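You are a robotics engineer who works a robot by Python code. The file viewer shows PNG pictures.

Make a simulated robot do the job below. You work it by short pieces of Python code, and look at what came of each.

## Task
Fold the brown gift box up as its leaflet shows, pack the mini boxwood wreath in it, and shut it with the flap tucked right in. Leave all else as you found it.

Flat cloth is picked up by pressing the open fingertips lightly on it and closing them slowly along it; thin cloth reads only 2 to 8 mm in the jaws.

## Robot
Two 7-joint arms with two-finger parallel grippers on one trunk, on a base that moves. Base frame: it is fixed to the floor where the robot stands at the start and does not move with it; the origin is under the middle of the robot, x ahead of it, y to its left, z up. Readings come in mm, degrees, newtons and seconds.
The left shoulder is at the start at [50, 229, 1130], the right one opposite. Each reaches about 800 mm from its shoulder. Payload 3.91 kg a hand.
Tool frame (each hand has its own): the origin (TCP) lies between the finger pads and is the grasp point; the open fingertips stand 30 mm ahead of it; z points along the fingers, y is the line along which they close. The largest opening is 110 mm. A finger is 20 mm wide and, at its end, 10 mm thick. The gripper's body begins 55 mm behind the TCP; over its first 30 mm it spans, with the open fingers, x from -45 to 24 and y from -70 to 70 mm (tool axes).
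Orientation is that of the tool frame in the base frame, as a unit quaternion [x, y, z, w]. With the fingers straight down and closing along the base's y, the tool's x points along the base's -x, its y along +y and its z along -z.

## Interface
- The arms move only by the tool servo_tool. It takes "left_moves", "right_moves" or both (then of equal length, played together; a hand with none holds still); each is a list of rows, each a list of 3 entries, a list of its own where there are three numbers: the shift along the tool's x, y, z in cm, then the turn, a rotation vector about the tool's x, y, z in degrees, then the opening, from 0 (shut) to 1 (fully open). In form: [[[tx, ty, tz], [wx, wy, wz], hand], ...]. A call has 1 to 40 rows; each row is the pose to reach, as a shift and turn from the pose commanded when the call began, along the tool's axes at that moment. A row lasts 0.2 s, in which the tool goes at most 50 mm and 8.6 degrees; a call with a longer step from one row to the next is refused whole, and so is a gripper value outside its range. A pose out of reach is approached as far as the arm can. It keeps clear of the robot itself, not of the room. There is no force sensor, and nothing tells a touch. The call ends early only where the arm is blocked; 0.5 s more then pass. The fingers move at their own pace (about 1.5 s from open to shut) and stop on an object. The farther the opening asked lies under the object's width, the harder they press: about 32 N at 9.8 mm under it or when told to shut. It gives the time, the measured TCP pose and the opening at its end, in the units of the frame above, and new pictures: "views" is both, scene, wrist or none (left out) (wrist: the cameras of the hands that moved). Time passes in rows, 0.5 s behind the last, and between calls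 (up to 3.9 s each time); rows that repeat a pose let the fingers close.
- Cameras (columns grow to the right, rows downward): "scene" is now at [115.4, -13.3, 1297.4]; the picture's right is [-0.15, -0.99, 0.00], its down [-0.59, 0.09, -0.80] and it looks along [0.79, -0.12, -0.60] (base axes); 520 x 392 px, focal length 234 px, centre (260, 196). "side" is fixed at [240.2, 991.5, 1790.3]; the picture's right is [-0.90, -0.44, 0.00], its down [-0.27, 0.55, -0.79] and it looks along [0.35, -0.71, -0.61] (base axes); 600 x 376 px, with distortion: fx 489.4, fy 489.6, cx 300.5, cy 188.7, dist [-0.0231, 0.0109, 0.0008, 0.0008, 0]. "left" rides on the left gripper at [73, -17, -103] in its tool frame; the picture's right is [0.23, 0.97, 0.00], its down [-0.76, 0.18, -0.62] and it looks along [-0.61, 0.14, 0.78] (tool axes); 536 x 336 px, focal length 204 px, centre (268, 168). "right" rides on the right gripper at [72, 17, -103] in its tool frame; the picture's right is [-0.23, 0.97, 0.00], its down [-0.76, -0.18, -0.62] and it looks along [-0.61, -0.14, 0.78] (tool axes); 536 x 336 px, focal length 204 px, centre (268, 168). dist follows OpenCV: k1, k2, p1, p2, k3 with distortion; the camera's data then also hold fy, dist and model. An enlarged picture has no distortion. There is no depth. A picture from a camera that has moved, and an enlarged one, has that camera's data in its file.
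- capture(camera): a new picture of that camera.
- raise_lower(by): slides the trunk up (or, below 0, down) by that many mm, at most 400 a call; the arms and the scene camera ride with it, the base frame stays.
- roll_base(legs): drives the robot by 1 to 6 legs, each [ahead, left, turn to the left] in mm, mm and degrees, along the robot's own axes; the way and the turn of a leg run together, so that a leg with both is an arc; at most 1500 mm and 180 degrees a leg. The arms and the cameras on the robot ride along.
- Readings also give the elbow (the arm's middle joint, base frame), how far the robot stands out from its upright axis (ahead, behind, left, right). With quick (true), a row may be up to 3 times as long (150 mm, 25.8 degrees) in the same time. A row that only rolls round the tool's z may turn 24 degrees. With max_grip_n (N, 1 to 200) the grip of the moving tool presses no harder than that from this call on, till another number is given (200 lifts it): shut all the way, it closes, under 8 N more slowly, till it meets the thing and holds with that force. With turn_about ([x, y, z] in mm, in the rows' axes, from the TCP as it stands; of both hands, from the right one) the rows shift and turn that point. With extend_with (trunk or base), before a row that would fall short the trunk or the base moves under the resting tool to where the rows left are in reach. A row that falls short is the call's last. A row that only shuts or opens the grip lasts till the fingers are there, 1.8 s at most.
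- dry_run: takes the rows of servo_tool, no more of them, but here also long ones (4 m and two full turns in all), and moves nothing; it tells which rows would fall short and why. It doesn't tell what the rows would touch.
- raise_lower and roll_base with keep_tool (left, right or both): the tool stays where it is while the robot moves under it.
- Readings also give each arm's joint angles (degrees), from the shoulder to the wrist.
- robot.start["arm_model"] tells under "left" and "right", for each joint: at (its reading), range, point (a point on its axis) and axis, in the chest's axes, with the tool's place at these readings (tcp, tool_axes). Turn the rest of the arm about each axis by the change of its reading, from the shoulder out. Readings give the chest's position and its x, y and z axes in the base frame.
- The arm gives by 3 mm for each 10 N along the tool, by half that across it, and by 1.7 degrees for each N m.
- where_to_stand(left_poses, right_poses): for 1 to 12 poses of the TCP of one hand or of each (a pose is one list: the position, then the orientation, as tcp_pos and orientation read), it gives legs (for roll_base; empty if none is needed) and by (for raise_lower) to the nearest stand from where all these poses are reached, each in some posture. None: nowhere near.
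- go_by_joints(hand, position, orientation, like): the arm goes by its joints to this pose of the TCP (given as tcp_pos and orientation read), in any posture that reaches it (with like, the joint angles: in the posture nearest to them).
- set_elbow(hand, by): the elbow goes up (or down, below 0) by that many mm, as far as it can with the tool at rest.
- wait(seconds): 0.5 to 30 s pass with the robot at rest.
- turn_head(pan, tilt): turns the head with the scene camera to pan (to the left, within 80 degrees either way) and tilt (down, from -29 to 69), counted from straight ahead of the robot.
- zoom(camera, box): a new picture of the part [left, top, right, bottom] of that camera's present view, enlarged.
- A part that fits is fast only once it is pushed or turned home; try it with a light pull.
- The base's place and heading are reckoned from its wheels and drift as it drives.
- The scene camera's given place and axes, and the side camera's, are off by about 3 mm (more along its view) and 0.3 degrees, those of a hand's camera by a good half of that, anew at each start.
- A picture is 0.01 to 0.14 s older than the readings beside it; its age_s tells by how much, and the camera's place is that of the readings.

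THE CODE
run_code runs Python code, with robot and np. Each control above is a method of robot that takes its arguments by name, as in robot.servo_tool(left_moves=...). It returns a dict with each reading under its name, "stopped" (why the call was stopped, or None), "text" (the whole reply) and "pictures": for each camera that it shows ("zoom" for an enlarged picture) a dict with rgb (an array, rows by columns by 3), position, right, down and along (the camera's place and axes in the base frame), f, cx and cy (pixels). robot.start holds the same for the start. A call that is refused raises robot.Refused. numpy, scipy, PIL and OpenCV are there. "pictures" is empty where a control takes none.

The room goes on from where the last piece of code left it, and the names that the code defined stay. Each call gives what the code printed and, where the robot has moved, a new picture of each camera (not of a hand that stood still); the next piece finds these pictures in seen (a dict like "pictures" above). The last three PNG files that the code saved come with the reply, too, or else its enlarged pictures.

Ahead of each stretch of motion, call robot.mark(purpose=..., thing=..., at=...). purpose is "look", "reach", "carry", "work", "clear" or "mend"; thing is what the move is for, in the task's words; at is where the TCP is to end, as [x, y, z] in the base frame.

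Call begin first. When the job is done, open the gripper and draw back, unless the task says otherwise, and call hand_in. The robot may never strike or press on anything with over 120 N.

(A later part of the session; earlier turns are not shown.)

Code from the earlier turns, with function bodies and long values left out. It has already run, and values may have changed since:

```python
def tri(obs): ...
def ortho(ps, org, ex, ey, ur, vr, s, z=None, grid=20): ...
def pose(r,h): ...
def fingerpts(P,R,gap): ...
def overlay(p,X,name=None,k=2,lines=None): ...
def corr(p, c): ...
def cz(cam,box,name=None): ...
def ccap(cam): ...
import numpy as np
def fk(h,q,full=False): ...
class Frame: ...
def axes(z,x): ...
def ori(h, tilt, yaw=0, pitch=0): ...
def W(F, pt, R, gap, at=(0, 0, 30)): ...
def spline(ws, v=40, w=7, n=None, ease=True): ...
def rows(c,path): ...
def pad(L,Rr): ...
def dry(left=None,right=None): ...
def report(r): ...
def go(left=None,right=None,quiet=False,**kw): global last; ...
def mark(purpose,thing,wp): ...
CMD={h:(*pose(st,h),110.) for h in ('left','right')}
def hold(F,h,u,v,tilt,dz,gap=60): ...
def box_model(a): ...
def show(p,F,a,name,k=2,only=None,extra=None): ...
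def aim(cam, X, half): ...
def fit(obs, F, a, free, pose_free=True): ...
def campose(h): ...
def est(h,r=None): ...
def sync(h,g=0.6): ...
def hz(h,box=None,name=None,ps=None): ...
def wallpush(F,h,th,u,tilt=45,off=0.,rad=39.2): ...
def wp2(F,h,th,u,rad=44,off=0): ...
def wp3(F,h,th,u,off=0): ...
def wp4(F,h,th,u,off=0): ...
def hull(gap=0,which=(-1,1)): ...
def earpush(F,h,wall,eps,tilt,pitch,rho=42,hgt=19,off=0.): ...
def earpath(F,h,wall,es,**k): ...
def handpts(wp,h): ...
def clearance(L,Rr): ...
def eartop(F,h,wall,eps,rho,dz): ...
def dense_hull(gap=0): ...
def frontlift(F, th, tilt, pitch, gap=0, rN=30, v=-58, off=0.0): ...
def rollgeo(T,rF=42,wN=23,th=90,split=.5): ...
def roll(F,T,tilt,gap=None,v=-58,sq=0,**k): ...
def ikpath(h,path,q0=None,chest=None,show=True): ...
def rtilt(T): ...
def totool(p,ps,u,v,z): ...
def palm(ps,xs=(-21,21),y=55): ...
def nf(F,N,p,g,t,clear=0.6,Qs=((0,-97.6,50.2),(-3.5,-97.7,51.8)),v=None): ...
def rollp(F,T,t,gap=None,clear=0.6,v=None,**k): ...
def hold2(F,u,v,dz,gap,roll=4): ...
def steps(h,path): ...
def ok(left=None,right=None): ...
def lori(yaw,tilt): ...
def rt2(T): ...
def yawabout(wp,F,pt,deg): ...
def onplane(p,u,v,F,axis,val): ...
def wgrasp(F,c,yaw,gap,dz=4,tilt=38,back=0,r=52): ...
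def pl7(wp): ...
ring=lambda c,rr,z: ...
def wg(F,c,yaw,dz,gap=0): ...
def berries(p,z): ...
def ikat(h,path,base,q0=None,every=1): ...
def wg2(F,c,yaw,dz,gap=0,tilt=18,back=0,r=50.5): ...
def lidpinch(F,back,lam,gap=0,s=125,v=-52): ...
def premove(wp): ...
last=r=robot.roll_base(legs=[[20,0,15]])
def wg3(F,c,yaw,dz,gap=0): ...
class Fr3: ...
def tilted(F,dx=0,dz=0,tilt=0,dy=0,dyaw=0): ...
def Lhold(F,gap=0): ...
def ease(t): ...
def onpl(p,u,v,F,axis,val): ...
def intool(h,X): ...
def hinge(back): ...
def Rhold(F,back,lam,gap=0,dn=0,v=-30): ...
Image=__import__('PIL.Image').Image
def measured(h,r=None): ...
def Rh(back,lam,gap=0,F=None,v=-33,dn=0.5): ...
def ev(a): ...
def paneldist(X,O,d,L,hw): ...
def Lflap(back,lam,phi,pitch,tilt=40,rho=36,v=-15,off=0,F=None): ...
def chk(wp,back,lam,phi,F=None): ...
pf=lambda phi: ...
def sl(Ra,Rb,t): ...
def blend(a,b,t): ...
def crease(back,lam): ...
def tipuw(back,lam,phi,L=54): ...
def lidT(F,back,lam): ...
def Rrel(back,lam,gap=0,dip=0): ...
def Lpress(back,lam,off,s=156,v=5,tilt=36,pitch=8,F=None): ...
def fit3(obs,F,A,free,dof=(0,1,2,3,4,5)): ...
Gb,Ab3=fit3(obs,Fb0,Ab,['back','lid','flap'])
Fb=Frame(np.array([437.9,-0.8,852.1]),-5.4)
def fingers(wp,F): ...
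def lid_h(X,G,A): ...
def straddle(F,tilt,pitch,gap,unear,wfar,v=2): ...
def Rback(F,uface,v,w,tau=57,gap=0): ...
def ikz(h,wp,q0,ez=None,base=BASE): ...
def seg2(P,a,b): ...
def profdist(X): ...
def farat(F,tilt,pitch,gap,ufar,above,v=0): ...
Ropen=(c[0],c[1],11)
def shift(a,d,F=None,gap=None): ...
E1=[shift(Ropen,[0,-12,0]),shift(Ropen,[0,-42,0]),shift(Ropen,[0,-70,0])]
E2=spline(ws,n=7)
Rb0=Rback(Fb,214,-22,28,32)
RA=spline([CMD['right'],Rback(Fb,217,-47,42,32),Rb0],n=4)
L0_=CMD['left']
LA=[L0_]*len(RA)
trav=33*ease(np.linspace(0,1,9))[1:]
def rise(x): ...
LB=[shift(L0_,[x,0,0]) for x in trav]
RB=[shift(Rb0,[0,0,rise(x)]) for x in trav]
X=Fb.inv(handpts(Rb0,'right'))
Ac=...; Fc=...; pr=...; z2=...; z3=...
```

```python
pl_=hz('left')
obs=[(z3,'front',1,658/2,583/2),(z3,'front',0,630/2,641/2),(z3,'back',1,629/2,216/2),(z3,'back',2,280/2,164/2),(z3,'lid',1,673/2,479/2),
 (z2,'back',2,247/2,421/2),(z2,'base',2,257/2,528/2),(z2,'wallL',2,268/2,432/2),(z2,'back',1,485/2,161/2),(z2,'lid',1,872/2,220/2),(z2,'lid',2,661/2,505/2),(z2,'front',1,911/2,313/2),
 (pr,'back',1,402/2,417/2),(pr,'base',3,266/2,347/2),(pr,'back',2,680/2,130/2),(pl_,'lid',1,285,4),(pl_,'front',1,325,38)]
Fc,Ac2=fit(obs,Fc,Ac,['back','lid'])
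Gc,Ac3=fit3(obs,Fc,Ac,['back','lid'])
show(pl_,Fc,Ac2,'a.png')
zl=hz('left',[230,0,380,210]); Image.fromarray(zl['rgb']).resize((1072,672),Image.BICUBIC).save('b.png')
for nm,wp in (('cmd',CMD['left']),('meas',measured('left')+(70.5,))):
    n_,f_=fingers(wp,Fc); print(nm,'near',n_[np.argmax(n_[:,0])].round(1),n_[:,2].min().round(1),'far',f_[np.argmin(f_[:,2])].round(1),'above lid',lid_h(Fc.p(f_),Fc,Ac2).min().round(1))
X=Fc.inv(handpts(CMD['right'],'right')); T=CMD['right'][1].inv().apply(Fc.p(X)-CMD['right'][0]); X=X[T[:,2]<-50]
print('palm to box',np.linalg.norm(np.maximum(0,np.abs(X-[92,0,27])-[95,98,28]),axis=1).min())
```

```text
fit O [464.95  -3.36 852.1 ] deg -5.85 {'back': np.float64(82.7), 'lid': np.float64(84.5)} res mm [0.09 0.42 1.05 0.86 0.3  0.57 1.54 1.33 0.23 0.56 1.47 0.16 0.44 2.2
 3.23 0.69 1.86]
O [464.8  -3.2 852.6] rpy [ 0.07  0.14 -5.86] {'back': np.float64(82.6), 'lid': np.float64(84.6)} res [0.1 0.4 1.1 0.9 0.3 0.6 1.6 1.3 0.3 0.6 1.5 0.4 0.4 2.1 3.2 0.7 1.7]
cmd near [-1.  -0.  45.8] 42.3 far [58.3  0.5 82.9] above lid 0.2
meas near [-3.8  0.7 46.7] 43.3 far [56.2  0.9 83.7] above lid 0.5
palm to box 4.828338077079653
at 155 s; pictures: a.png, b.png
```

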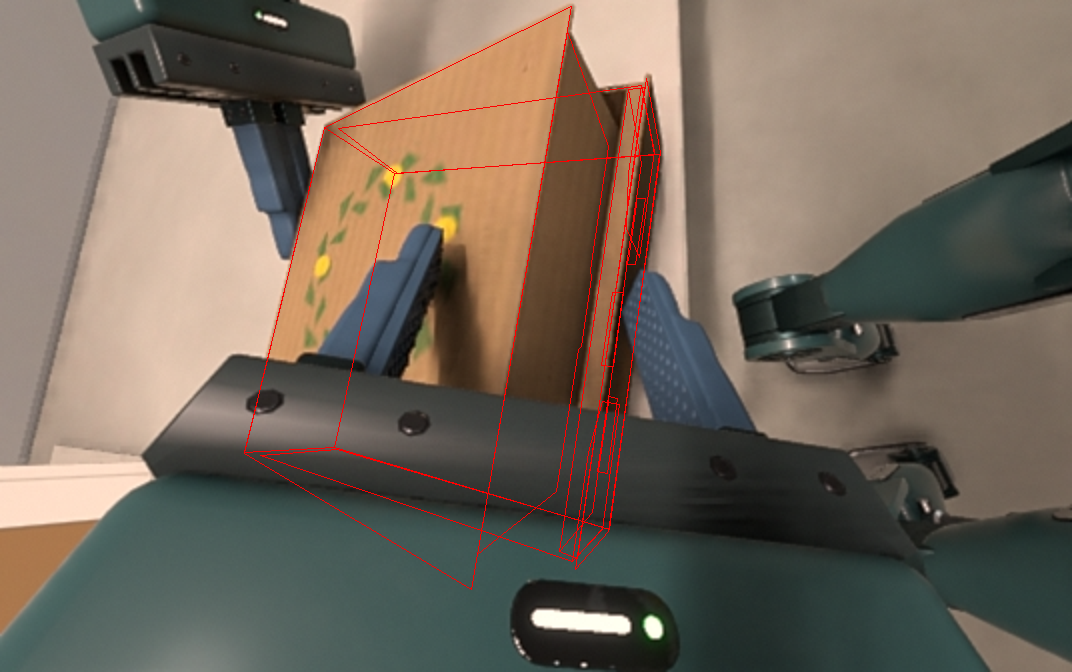

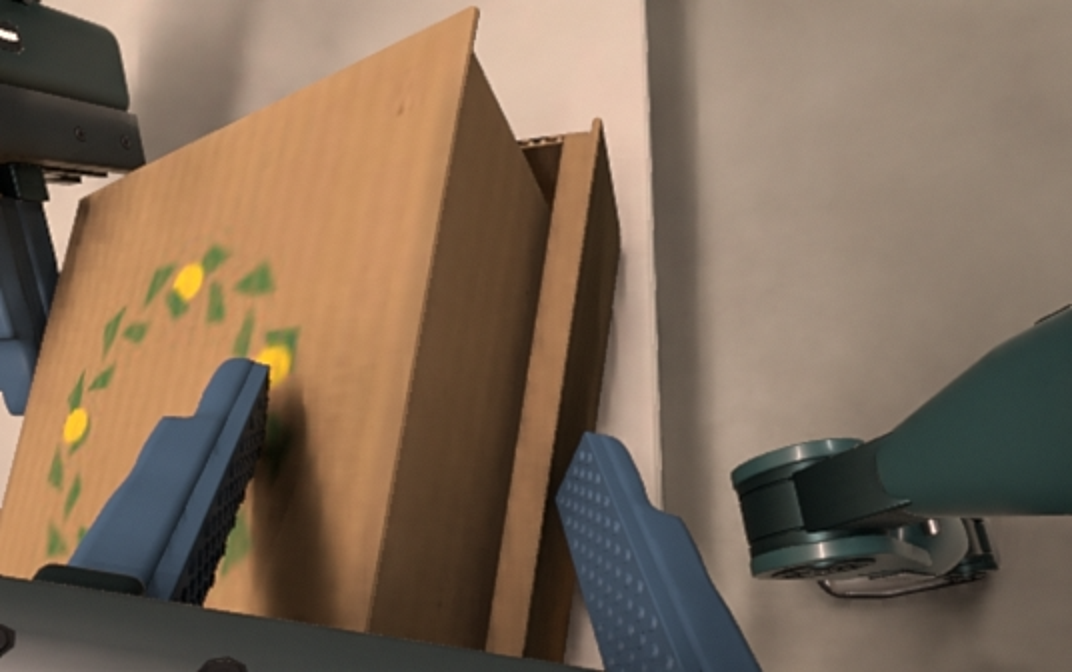

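```python
L1_=CMD['left']; R1_=CMD['right']
st=[(2,-1),(4.5,-5),(6,-11),(6,-18),(6,-24),(6,-29),(6,-32),(6,-33)]
LP=[shift(L1_,[a,0,b]) for a,b in st]
if ok(left=LP):
    mark('work','lid and flap of the gift box',LP[-1])
    r=go(left=LP)
    Fd=Frame(Fc.p(6,0,0),Fc.deg); Ad=dict(Ac2,back=90,lid=90,flap=90)
    pl_=hz('left'); show(pl_,Fd,Ad,'a.png')
    z3=cz('scene',[200,190,420,380]); show(z3,Fd,Ad,'c.png')
    z2=cz('side',[295,160,425,265]); show(z2,Fd,Ad,'b.png')
    for nm,wp in (('cmd',CMD['left']),('meas',measured('left')+(70.5,))):
        n_,f_=fingers(wp,Fd); print(nm,'near',n_[np.argmax(n_[:,0])].round(1),n_[:,2].min().round(1),'far',f_[np.argmin(f_[:,2])].round(1))
```

```text
deg [0.0, 0.0, 0.0, 0.0, 0.0, 0.0, 0.0, 0.0] mm [2, 5, 6, 7, 6, 5, 3, 1]
DRY 8 rows: every row is in reach
left tcp [483.4   9.5 910.3] err [-2.67  0.29  3.19] rot err [-0.49 -0.26 -0.19] gap 70.8 q [86.4, 29.3, -109.0, 125.9, -137.1, 26.4, -2.0] elbow [381.9, 439.0, 1106.9]
right tcp [658.6 -68.6 905.5] err [2.66 0.46 1.41] rot err [-0.31 -0.1  -0.3 ] gap 0.0 q [19.4, 44.0, -15.1, 105.1, -88.5, 68.3, -138.7] elbow [403.2, -386.8, 921.8]
t 156.5 stopped None chest [152.6, 3.1, 1128.6]
cmd near [-1.   0.  12.8] 9.3 far [58.3  0.5 49.9]
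meas near [-3.8 -0.2 15.9] 12.3 far [55.8  0.3 53.5]
at 157 s; pictures: scene, left, side, a.png, c.png, b.png
```

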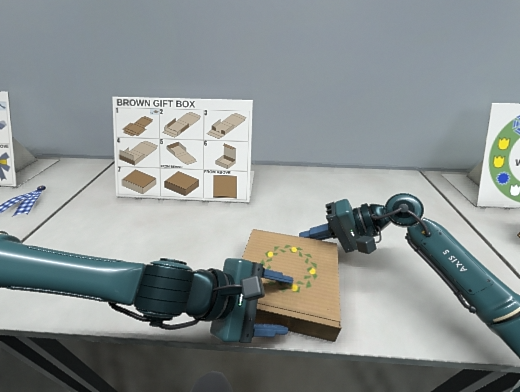

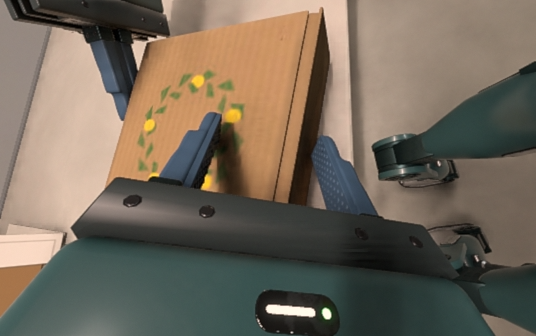

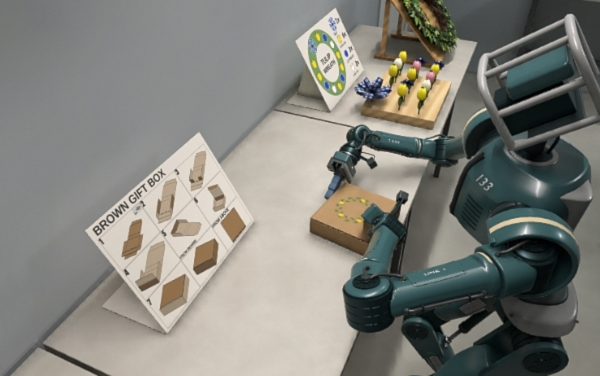

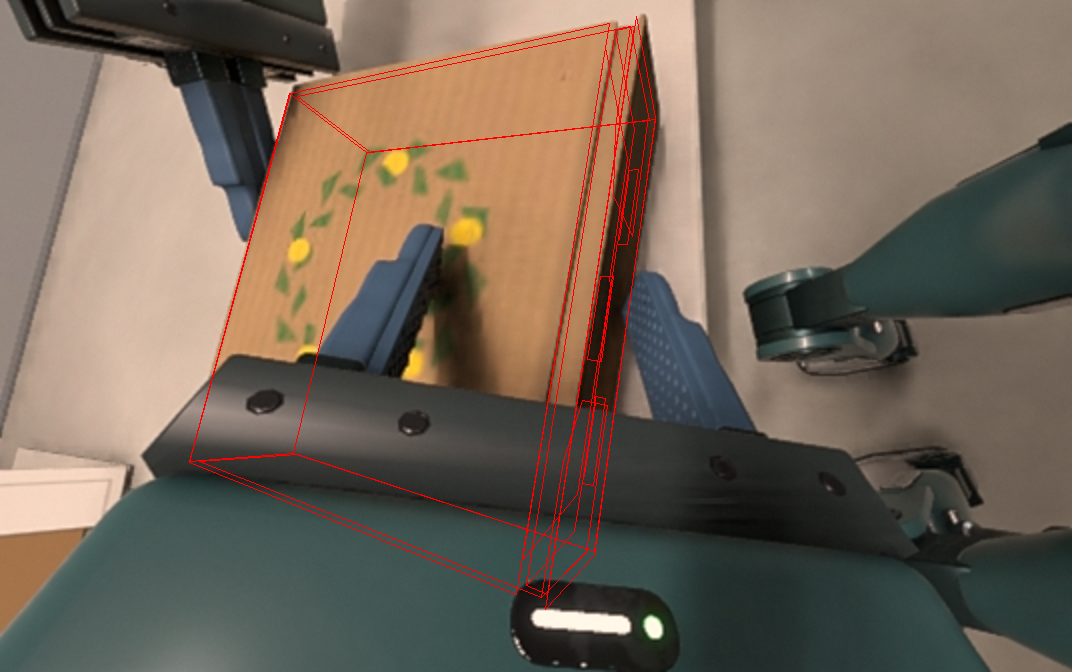

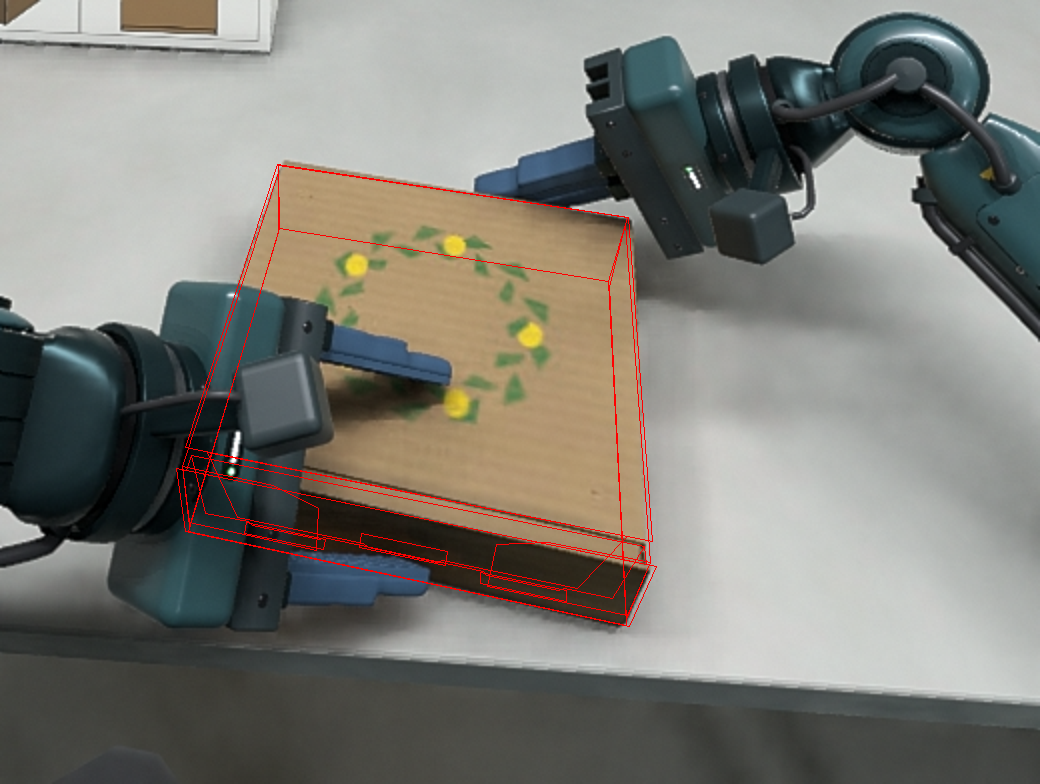

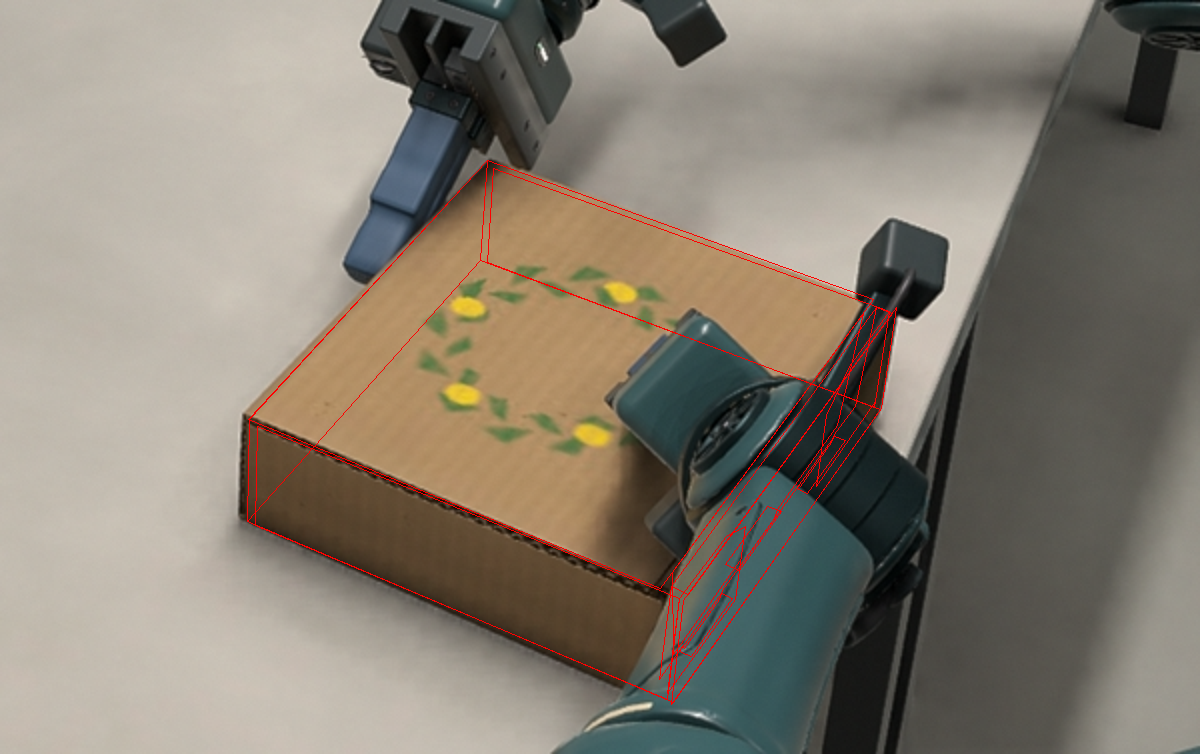

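```python
za=cz('side',[315,215,385,262]); Image.fromarray(za['rgb']).resize((1200,752),Image.BICUBIC).save('a.png')
zb=cz('scene',[290,295,360,348]); Image.fromarray(zb['rgb']).resize((1040,784),Image.BICUBIC).save('b.png')
zc=hz('right',[0,0,340,230]); Image.fromarray(zc['rgb']).resize((1072,672),Image.BICUBIC).save('c.png')
```

```text
at 157 s; pictures: a.png, b.png, c.png
```

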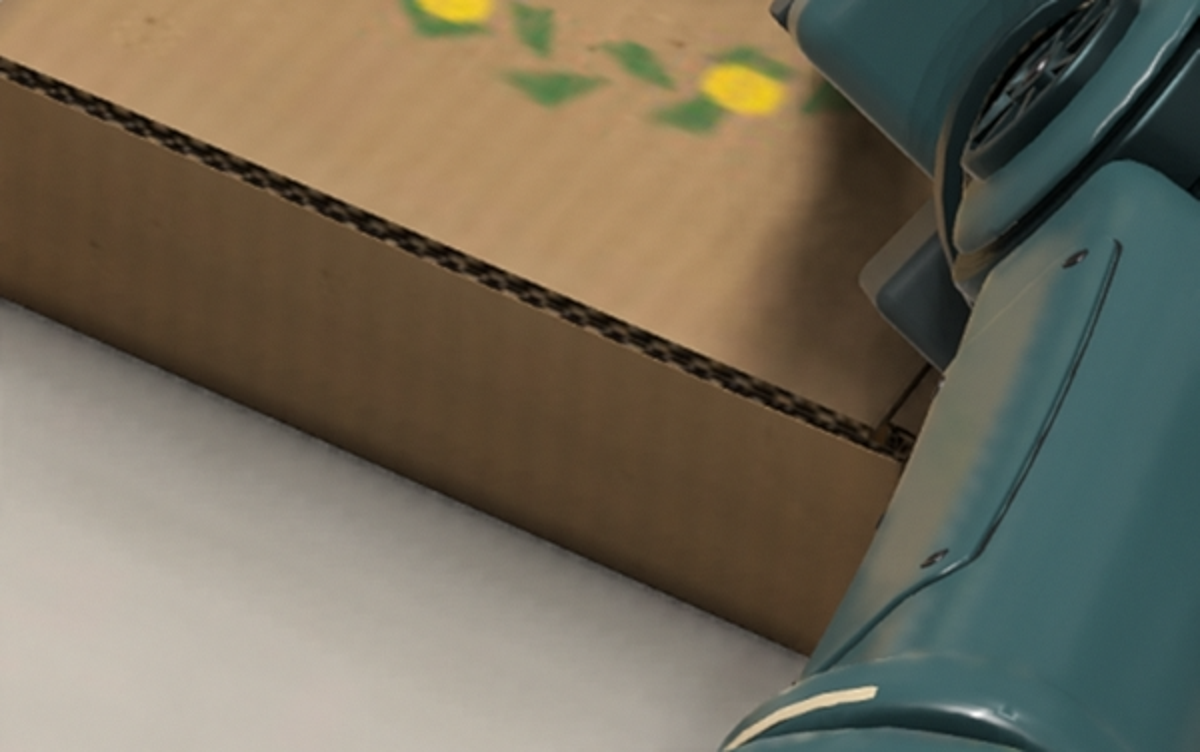

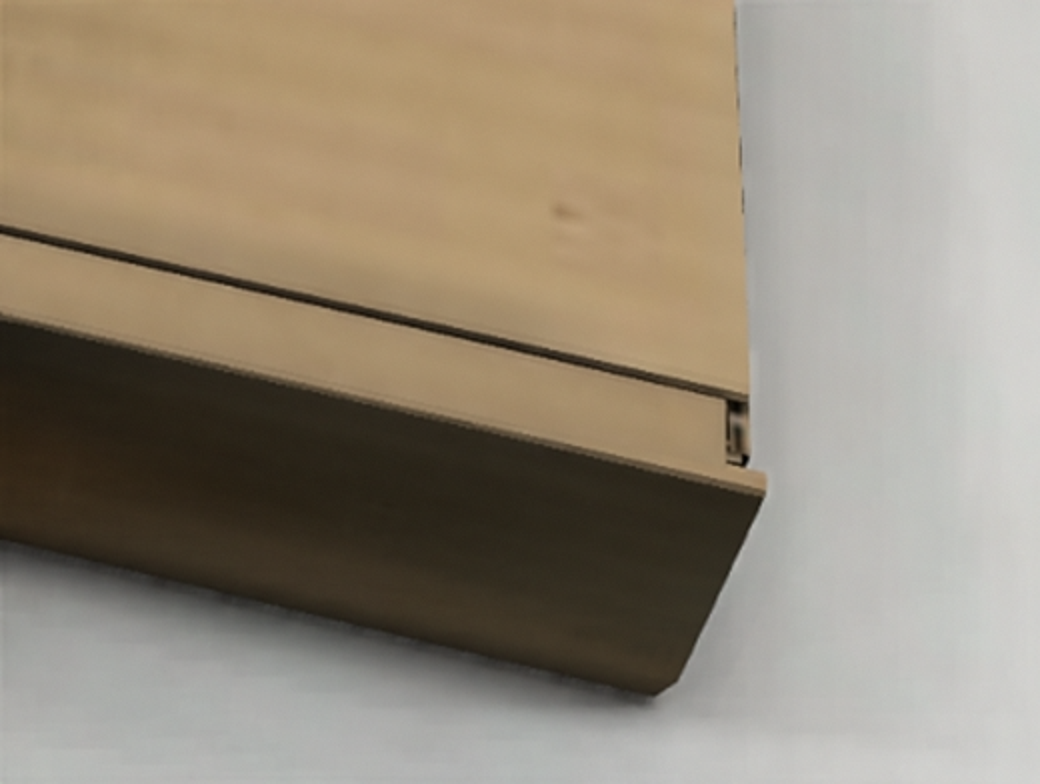

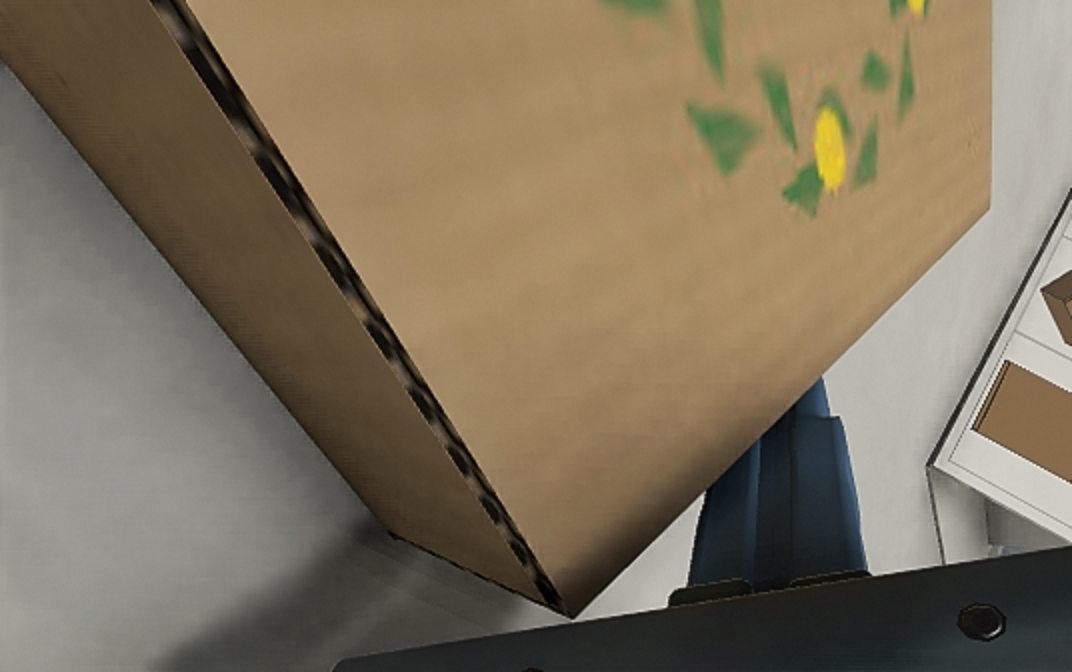

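```python
L2_=CMD['left']; R2_=CMD['right']
LP=[shift(L2_,d) for d in ([0,0,-1.5],[0,0,-2.5])]
mark('work','lid and flap of the gift box',LP[-1])
r=go(left=LP)
n_,f_=fingers(measured('left')+(70.5,),Fd); print('far',f_[np.argmin(f_[:,2])].round(1))
LQ=[shift(L2_,d) for d in ([-2,0,0],[-4.5,0,4],[-7,0,9])]
RQ=[shift(R2_,d) for d in ([2,0,0],[6,0,0],[10,-1,1])]
mark('clear','gift box',LQ[-1])
r=go(left=LQ,right=RQ)
za=cz('side',[295,160,425,265]); show(za,Fd,Ad,'a.png')
zb=cz('scene',[230,215,370,350]); Image.fromarray(zb['rgb']).resize((1040,784),Image.BICUBIC).save('b.png')
zc=hz('left',[180,0,400,210]); Image.fromarray(zc['rgb']).resize((1072,672),Image.BICUBIC).save('c.png')
```

```text
left tcp [483.2   9.4 910.3] err [-2.87  0.19  5.69] rot err [-0.56 -0.64 -0.23] gap 71.1 q [85.6, 29.5, -108.8, 126.0, -138.0, 26.5, -2.0] elbow [381.2, 436.3, 1102.3]
right tcp [658.5 -68.6 905.6] err [2.56 0.46 1.51] rot err [-0.31 -0.1  -0.3 ] gap 0.0 q [19.4, 44.0, -15.1, 105.1, -88.5, 68.3, -138.7] elbow [403.2, -386.8, 921.8]
t 157.2 stopped None chest [152.4, 3.0, 1129.3]
far [55.7  0.2 53.9]
left tcp [478.8   9.8 917. ] err [-0.3  -0.07  0.89] rot err [-0.13 -0.03  0.27] gap 69.9 q [87.3, 29.6, -109.0, 127.8, -138.0, 27.9, 0.2] elbow [381.0, 437.2, 1109.4]
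right tcp [665.3 -69.2 905.1] err [-0.5   1.8   0.01] rot err [-0.3   0.14 -0.03] gap 0.0 q [21.1, 43.5, -15.6, 102.9, -88.0, 69.2, -139.6] elbow [407.6, -385.4, 924.9]
t 158.0 stopped None chest [153.8, 2.1, 1129.1]
at 158 s; pictures: scene, right, left, side, a.png, b.png, c.png
```

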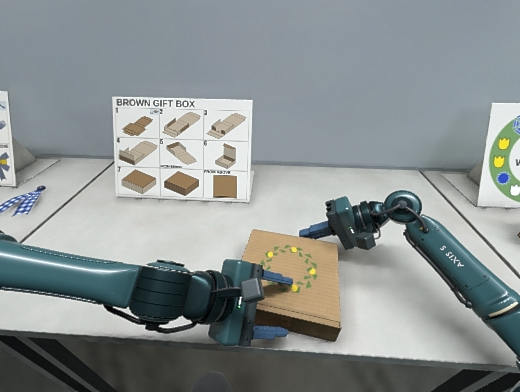

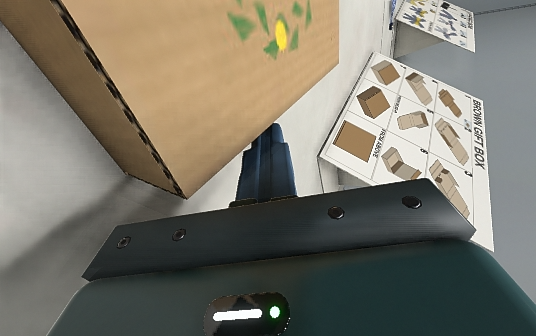

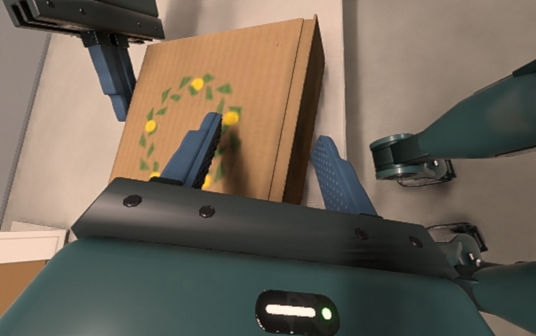

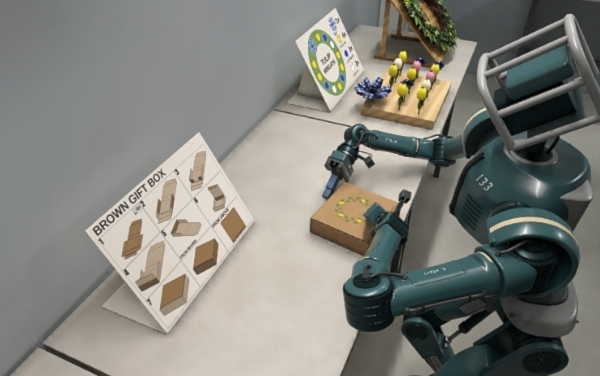

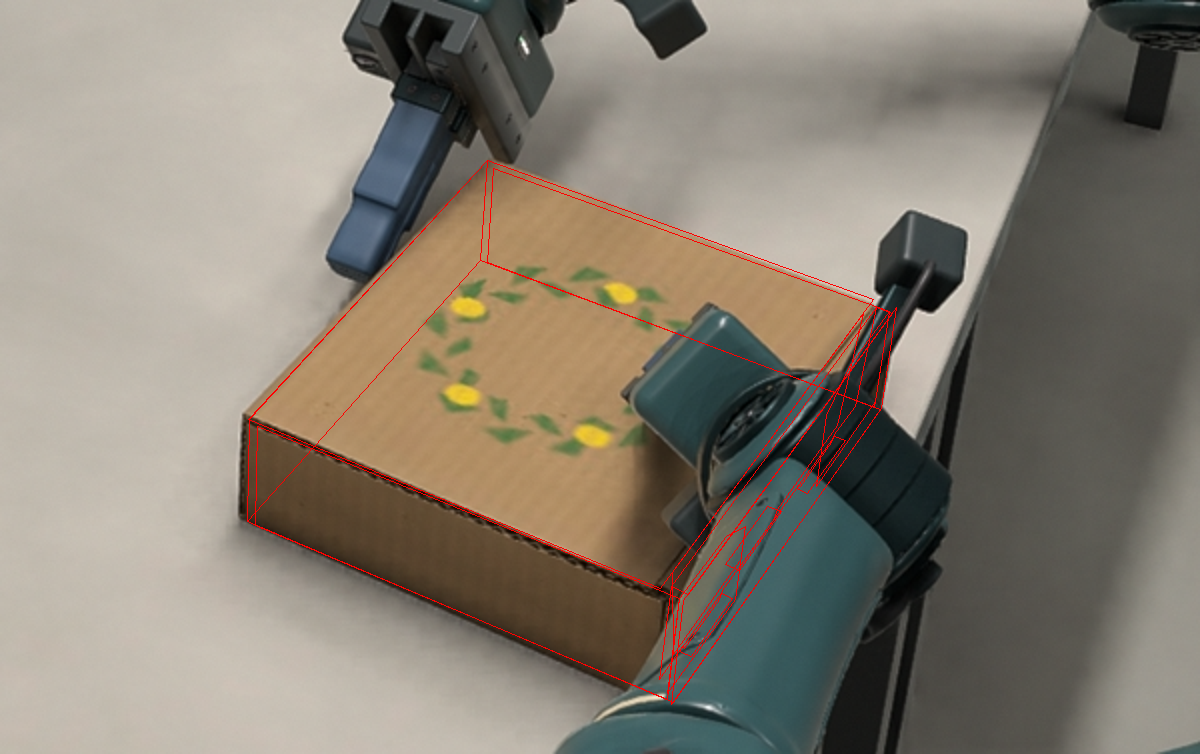

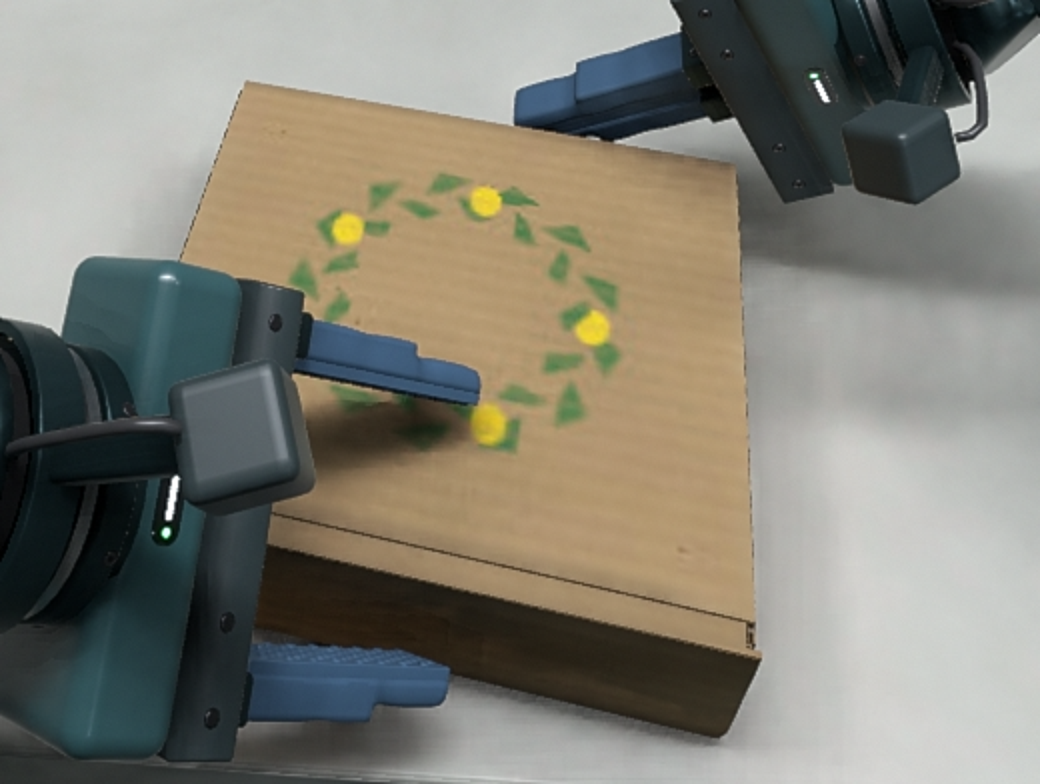

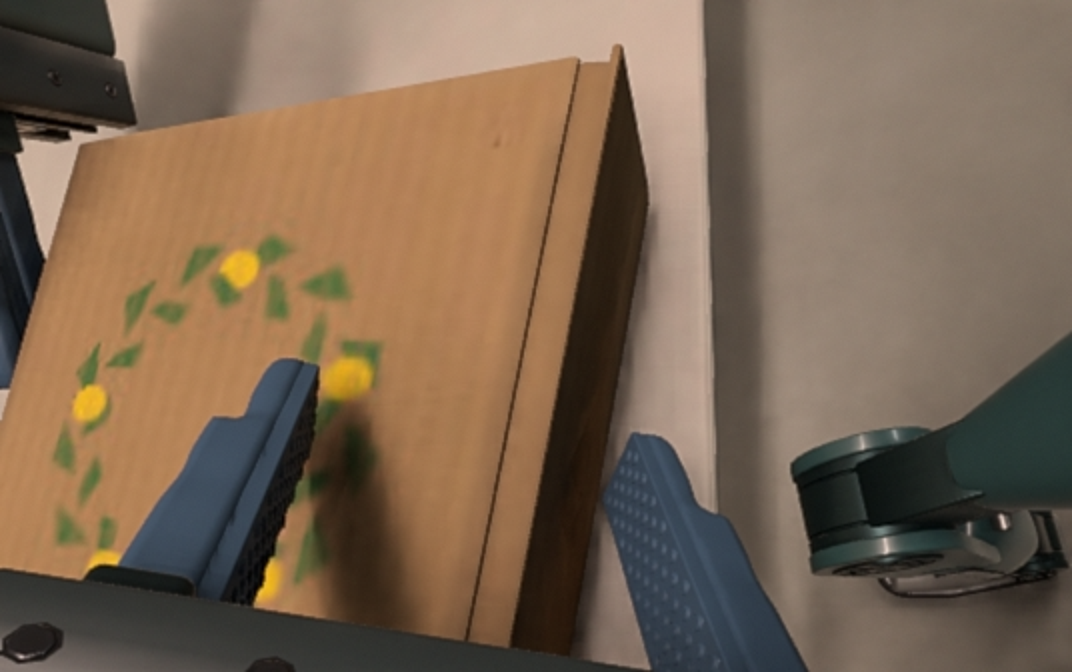

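```python
Lc=CMD['left']; Rc=CMD['right']
Le=(Lc[0]+Fd.R.apply([15,125,130]),Fd.R*ori('left',40,0,15),110)
Lm=(Lc[0]+Fd.R.apply([-5,35,55]),sl(Lc[1],Le[1],0.3),90)
Re=(Rc[0]+Fd.R.apply([5,-115,105]),Rc[1],110)
Rm=(Rc[0]+Fd.R.apply([6,-45,45]),Rc[1],40)
LZ=spline([Lc,Lm,Le],n=8); RZ=spline([Rc,Rm,Re],n=8)
def boxd(a,h):
    X=Fd.inv(np.vstack([handpts(a,h),a[0]+a[1].apply(dense_hull(a[2]))])); return round(float(np.linalg.norm(np.maximum(0,np.abs(X-[89.5,0,26])-[93.2,98,28]),axis=1).min()),1),round(float(X[:,2].min()))
dl=[boxd(a,'left') for a in LZ]; dr=[boxd(a,'right') for a in RZ]; print(dl,dr)
q=last['right_joint angles']
for a in RZ[1::2]: q,e,er=ikz('right',a,q); print(e.round())
if min(d[0] for d in dl+dr)>4 and ok(left=LZ,right=RZ):
    mark('clear','gift box',Le)
    r=go(left=LZ,right=RZ)
    za=cz('side',[295,170,415,270]); Image.fromarray(za['rgb']).resize((1200,752),Image.BICUBIC).save('a.png')
    zb=cz('scene',[215,215,365,350]); Image.fromarray(zb['rgb']).resize((1040,784),Image.BICUBIC).save('b.png')
    zc=cz('scene',[105,90,260,206]); Image.fromarray(zc['rgb']).resize((1040,784),Image.BICUBIC).save('c.png')
```

```text
[(8.3, 29), (15.5, 51), (29.5, 71), (46.5, 90), (62.8, 108), (78.2, 126), (94.5, 142), (103.9, 150)] [(9.8, 37), (12.4, 49), (15.0, 58), (20.8, 67), (35.0, 75), (53.2, 81), (71.6, 87), (80.4, 89)]
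[ 405. -401.  938.]
[ 402. -419.  955.]
[ 396. -434.  971.]
[ 391. -444.  981.]
deg [1.0, 2.1, 2.3, 2.4, 2.6, 2.8, 3.0, 1.5] mm [14, 27, 26, 25, 26, 27, 28, 14]
deg [0.0, 0.0, 0.0, 0.0, 0.0, 0.0, 0.0, 0.0] mm [13, 26, 24, 22, 22, 21, 19, 9]
DRY 8 rows: every row is in reach
left tcp [ 506.7  133.7 1047.3] err [-0.07  1.01  1.19] rot err [-0.03 -0.14 -0.1 ] gap 108.6 q [114.2, 46.5, -106.3, 119.3, -52.9, 45.8, -56.3] elbow [296.3, 495.9, 1215.1]
right tcp [ 658.3 -185.4 1010. ] err [-0.76  0.51 -0.09] rot err [-0.16 -0.21 -0.36] gap 109.9 q [17.9, 58.2, 3.4, 103.9, -70.3, 81.7, -139.9] elbow [392.9, -446.6, 977.7]
t 160.2 stopped None chest [154.7, 2.8, 1127.3]
at 160 s; pictures: scene, right, left, side, a.png, b.png, c.png
```

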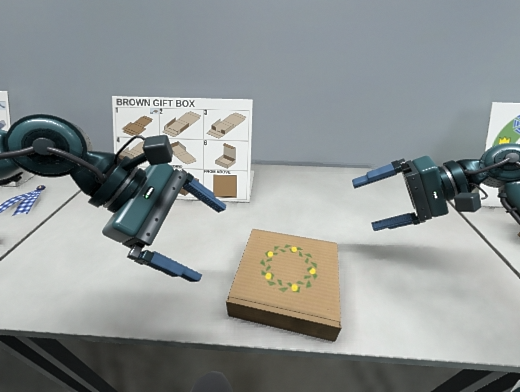

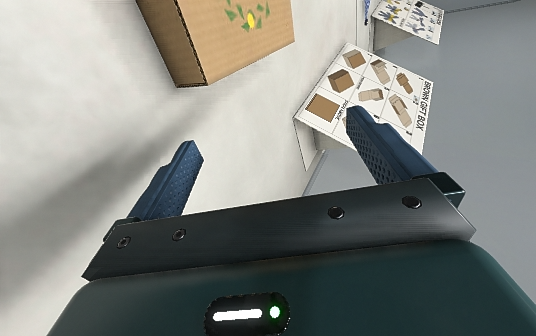

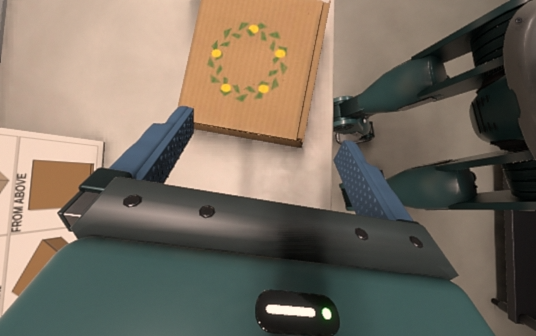

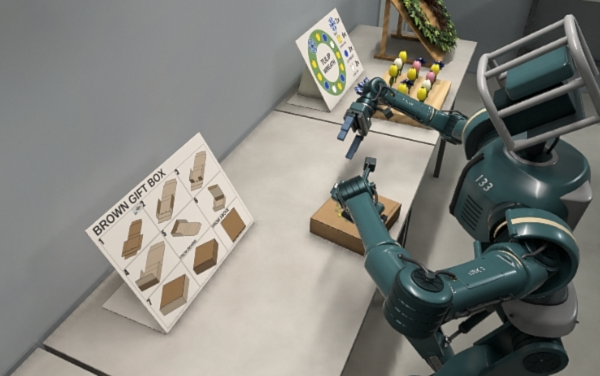

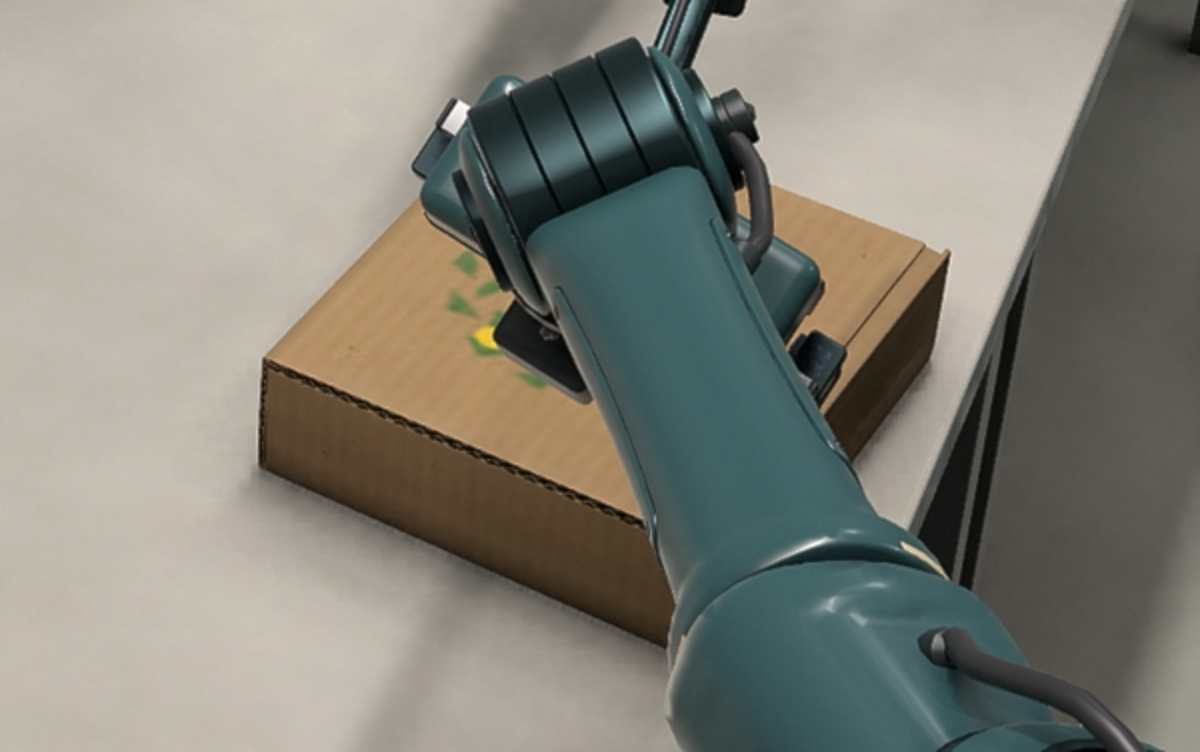

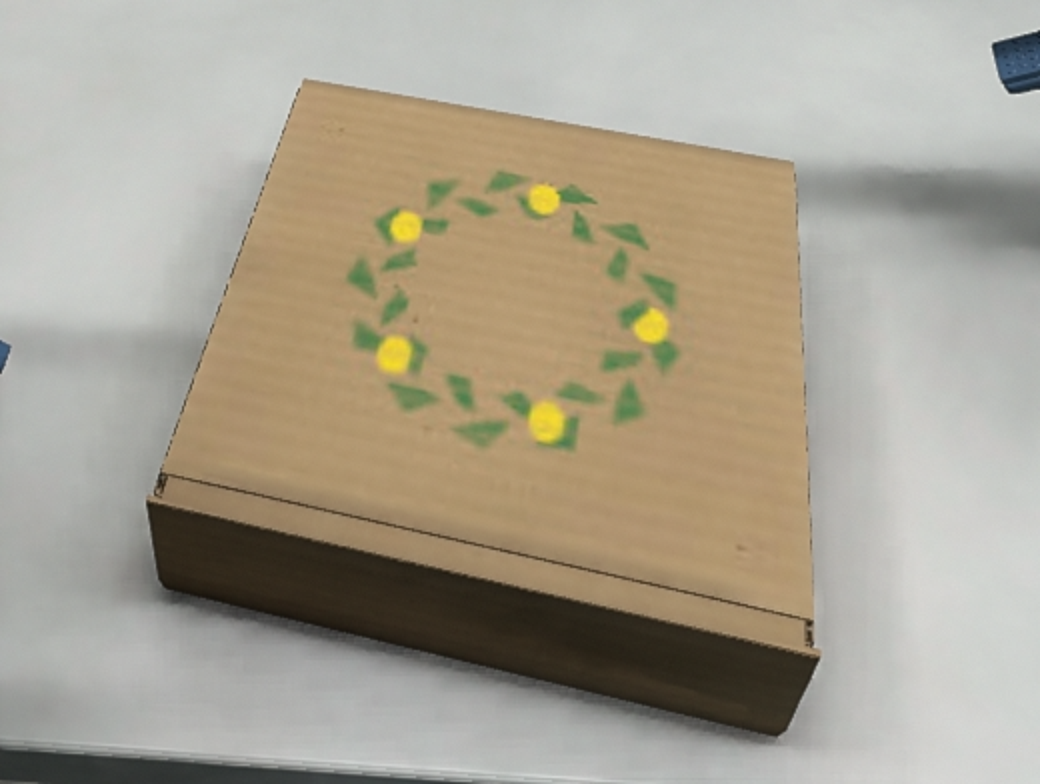

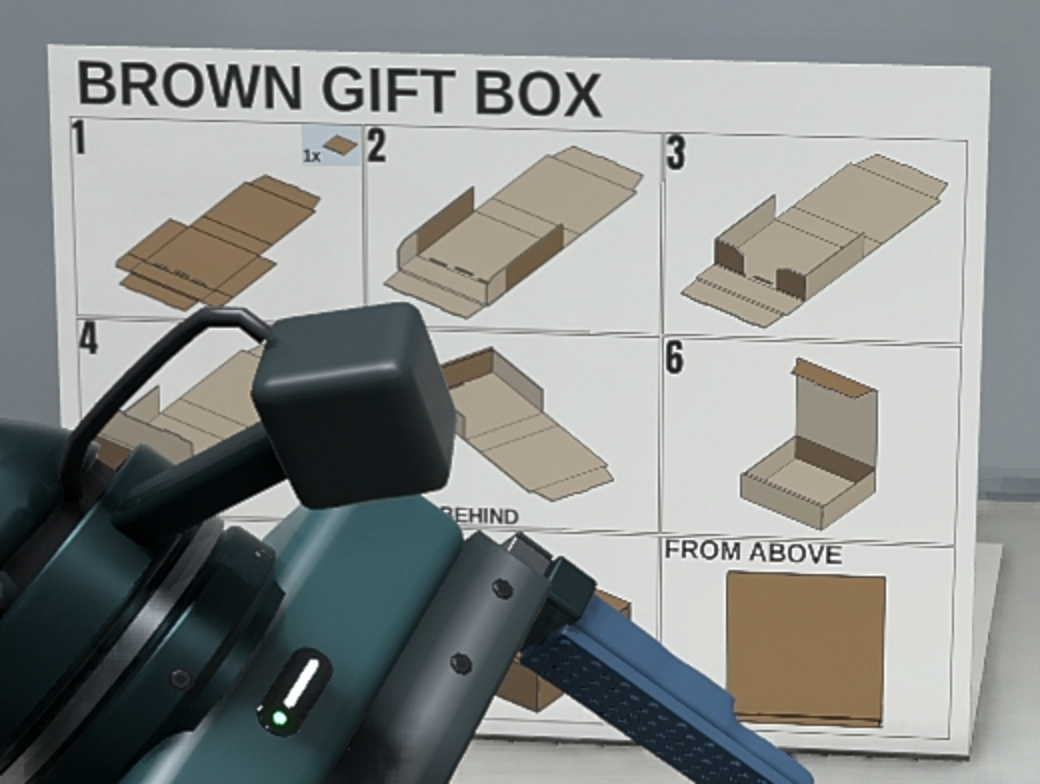

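```python
a=robot.start['pictures']['side']['rgb']; b=robot.capture(camera='side')['pictures']['side']['rgb']
Image.fromarray(np.vstack([a,b])).resize((1200,1504),Image.BICUBIC).save('a.png')
zl=hz('left',[170,0,350,160]); Image.fromarray(zl['rgb']).resize((1072,672),Image.BICUBIC).save('b.png')
```

```text
at 160 s; pictures: a.png, b.png
```

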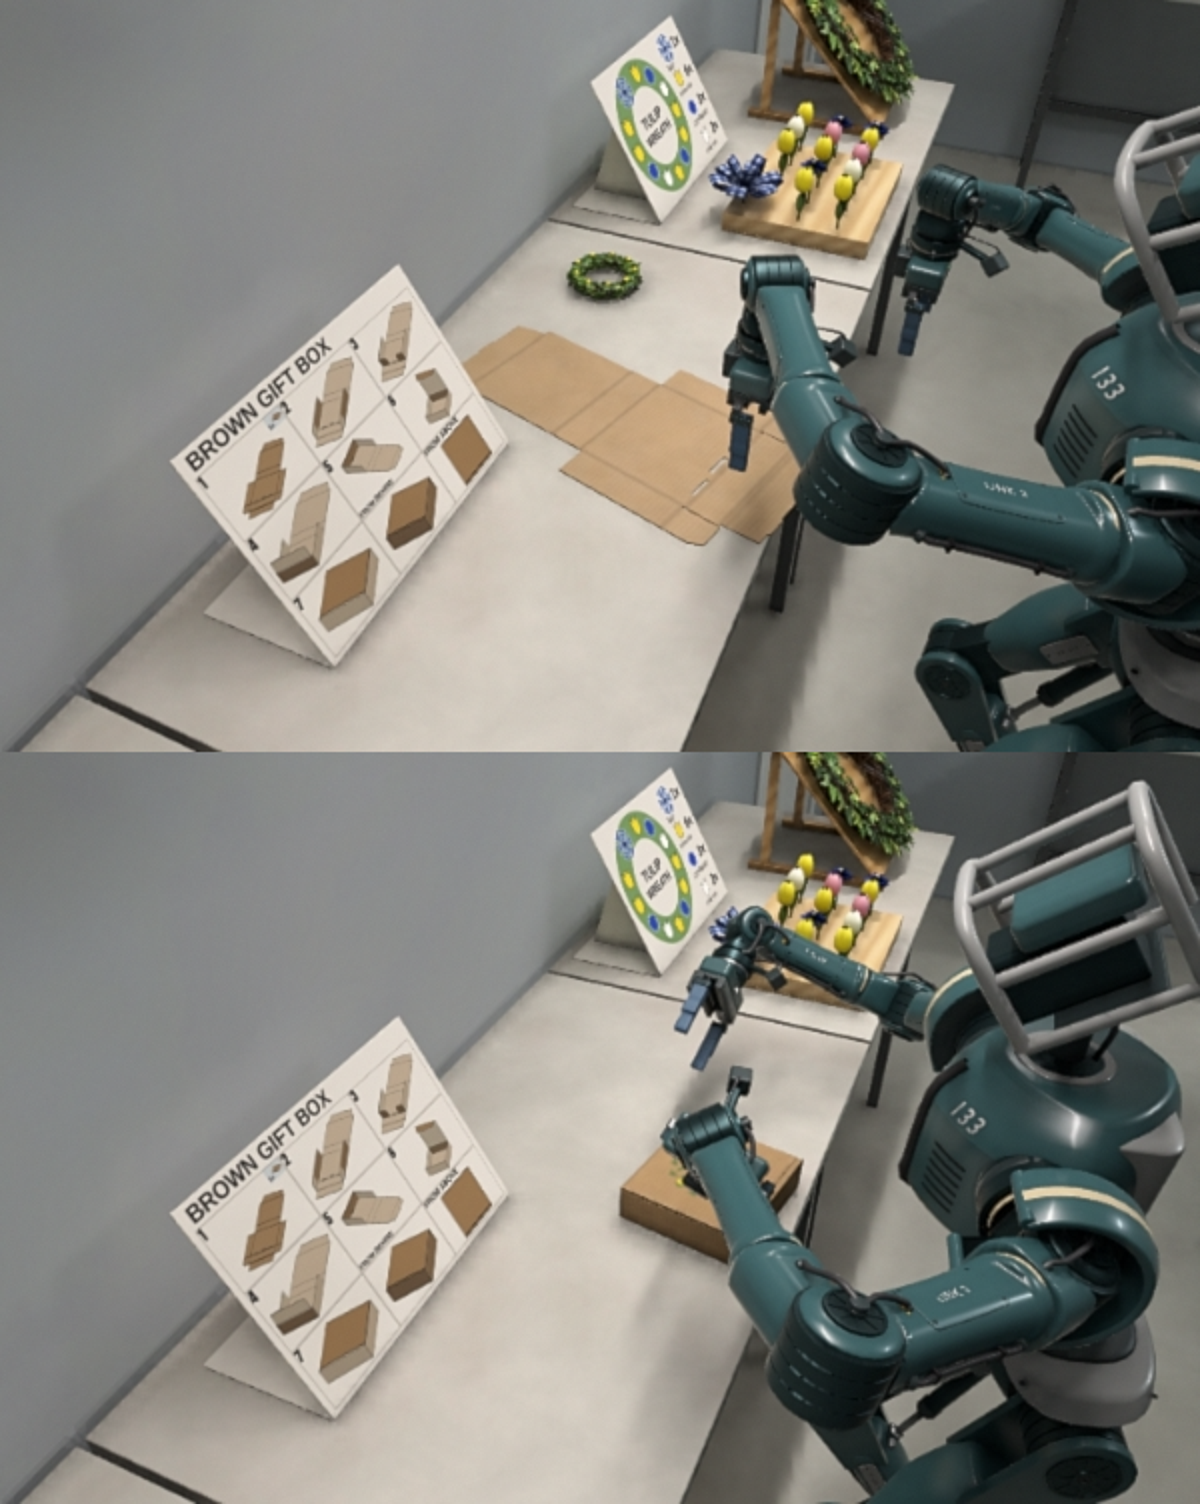

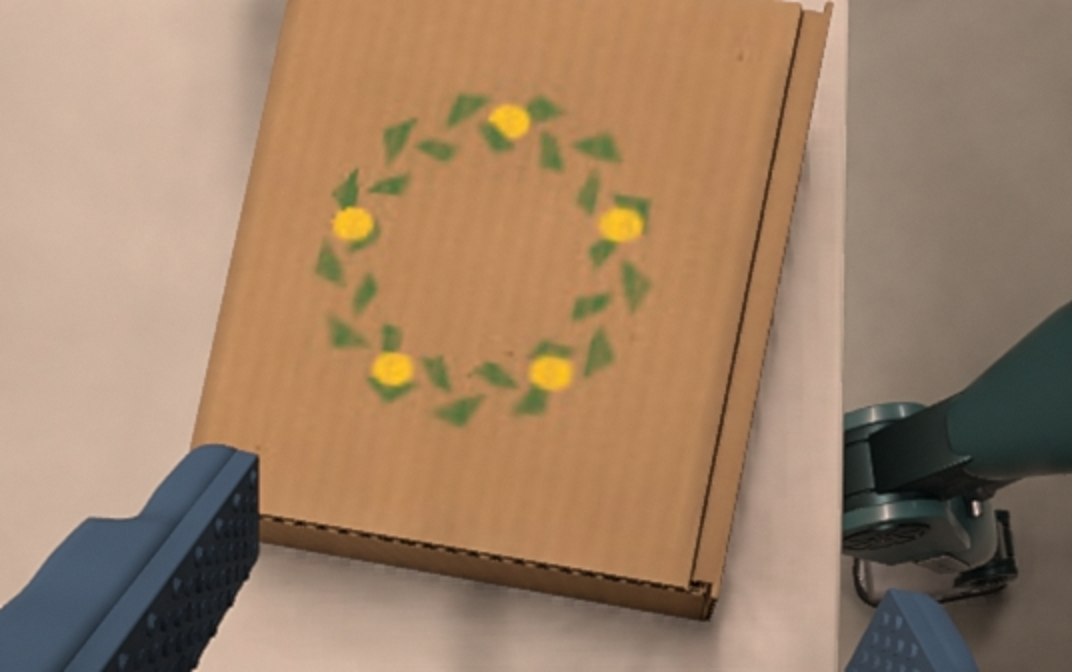

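Request:
hand_in()

```text
Handed in.
```

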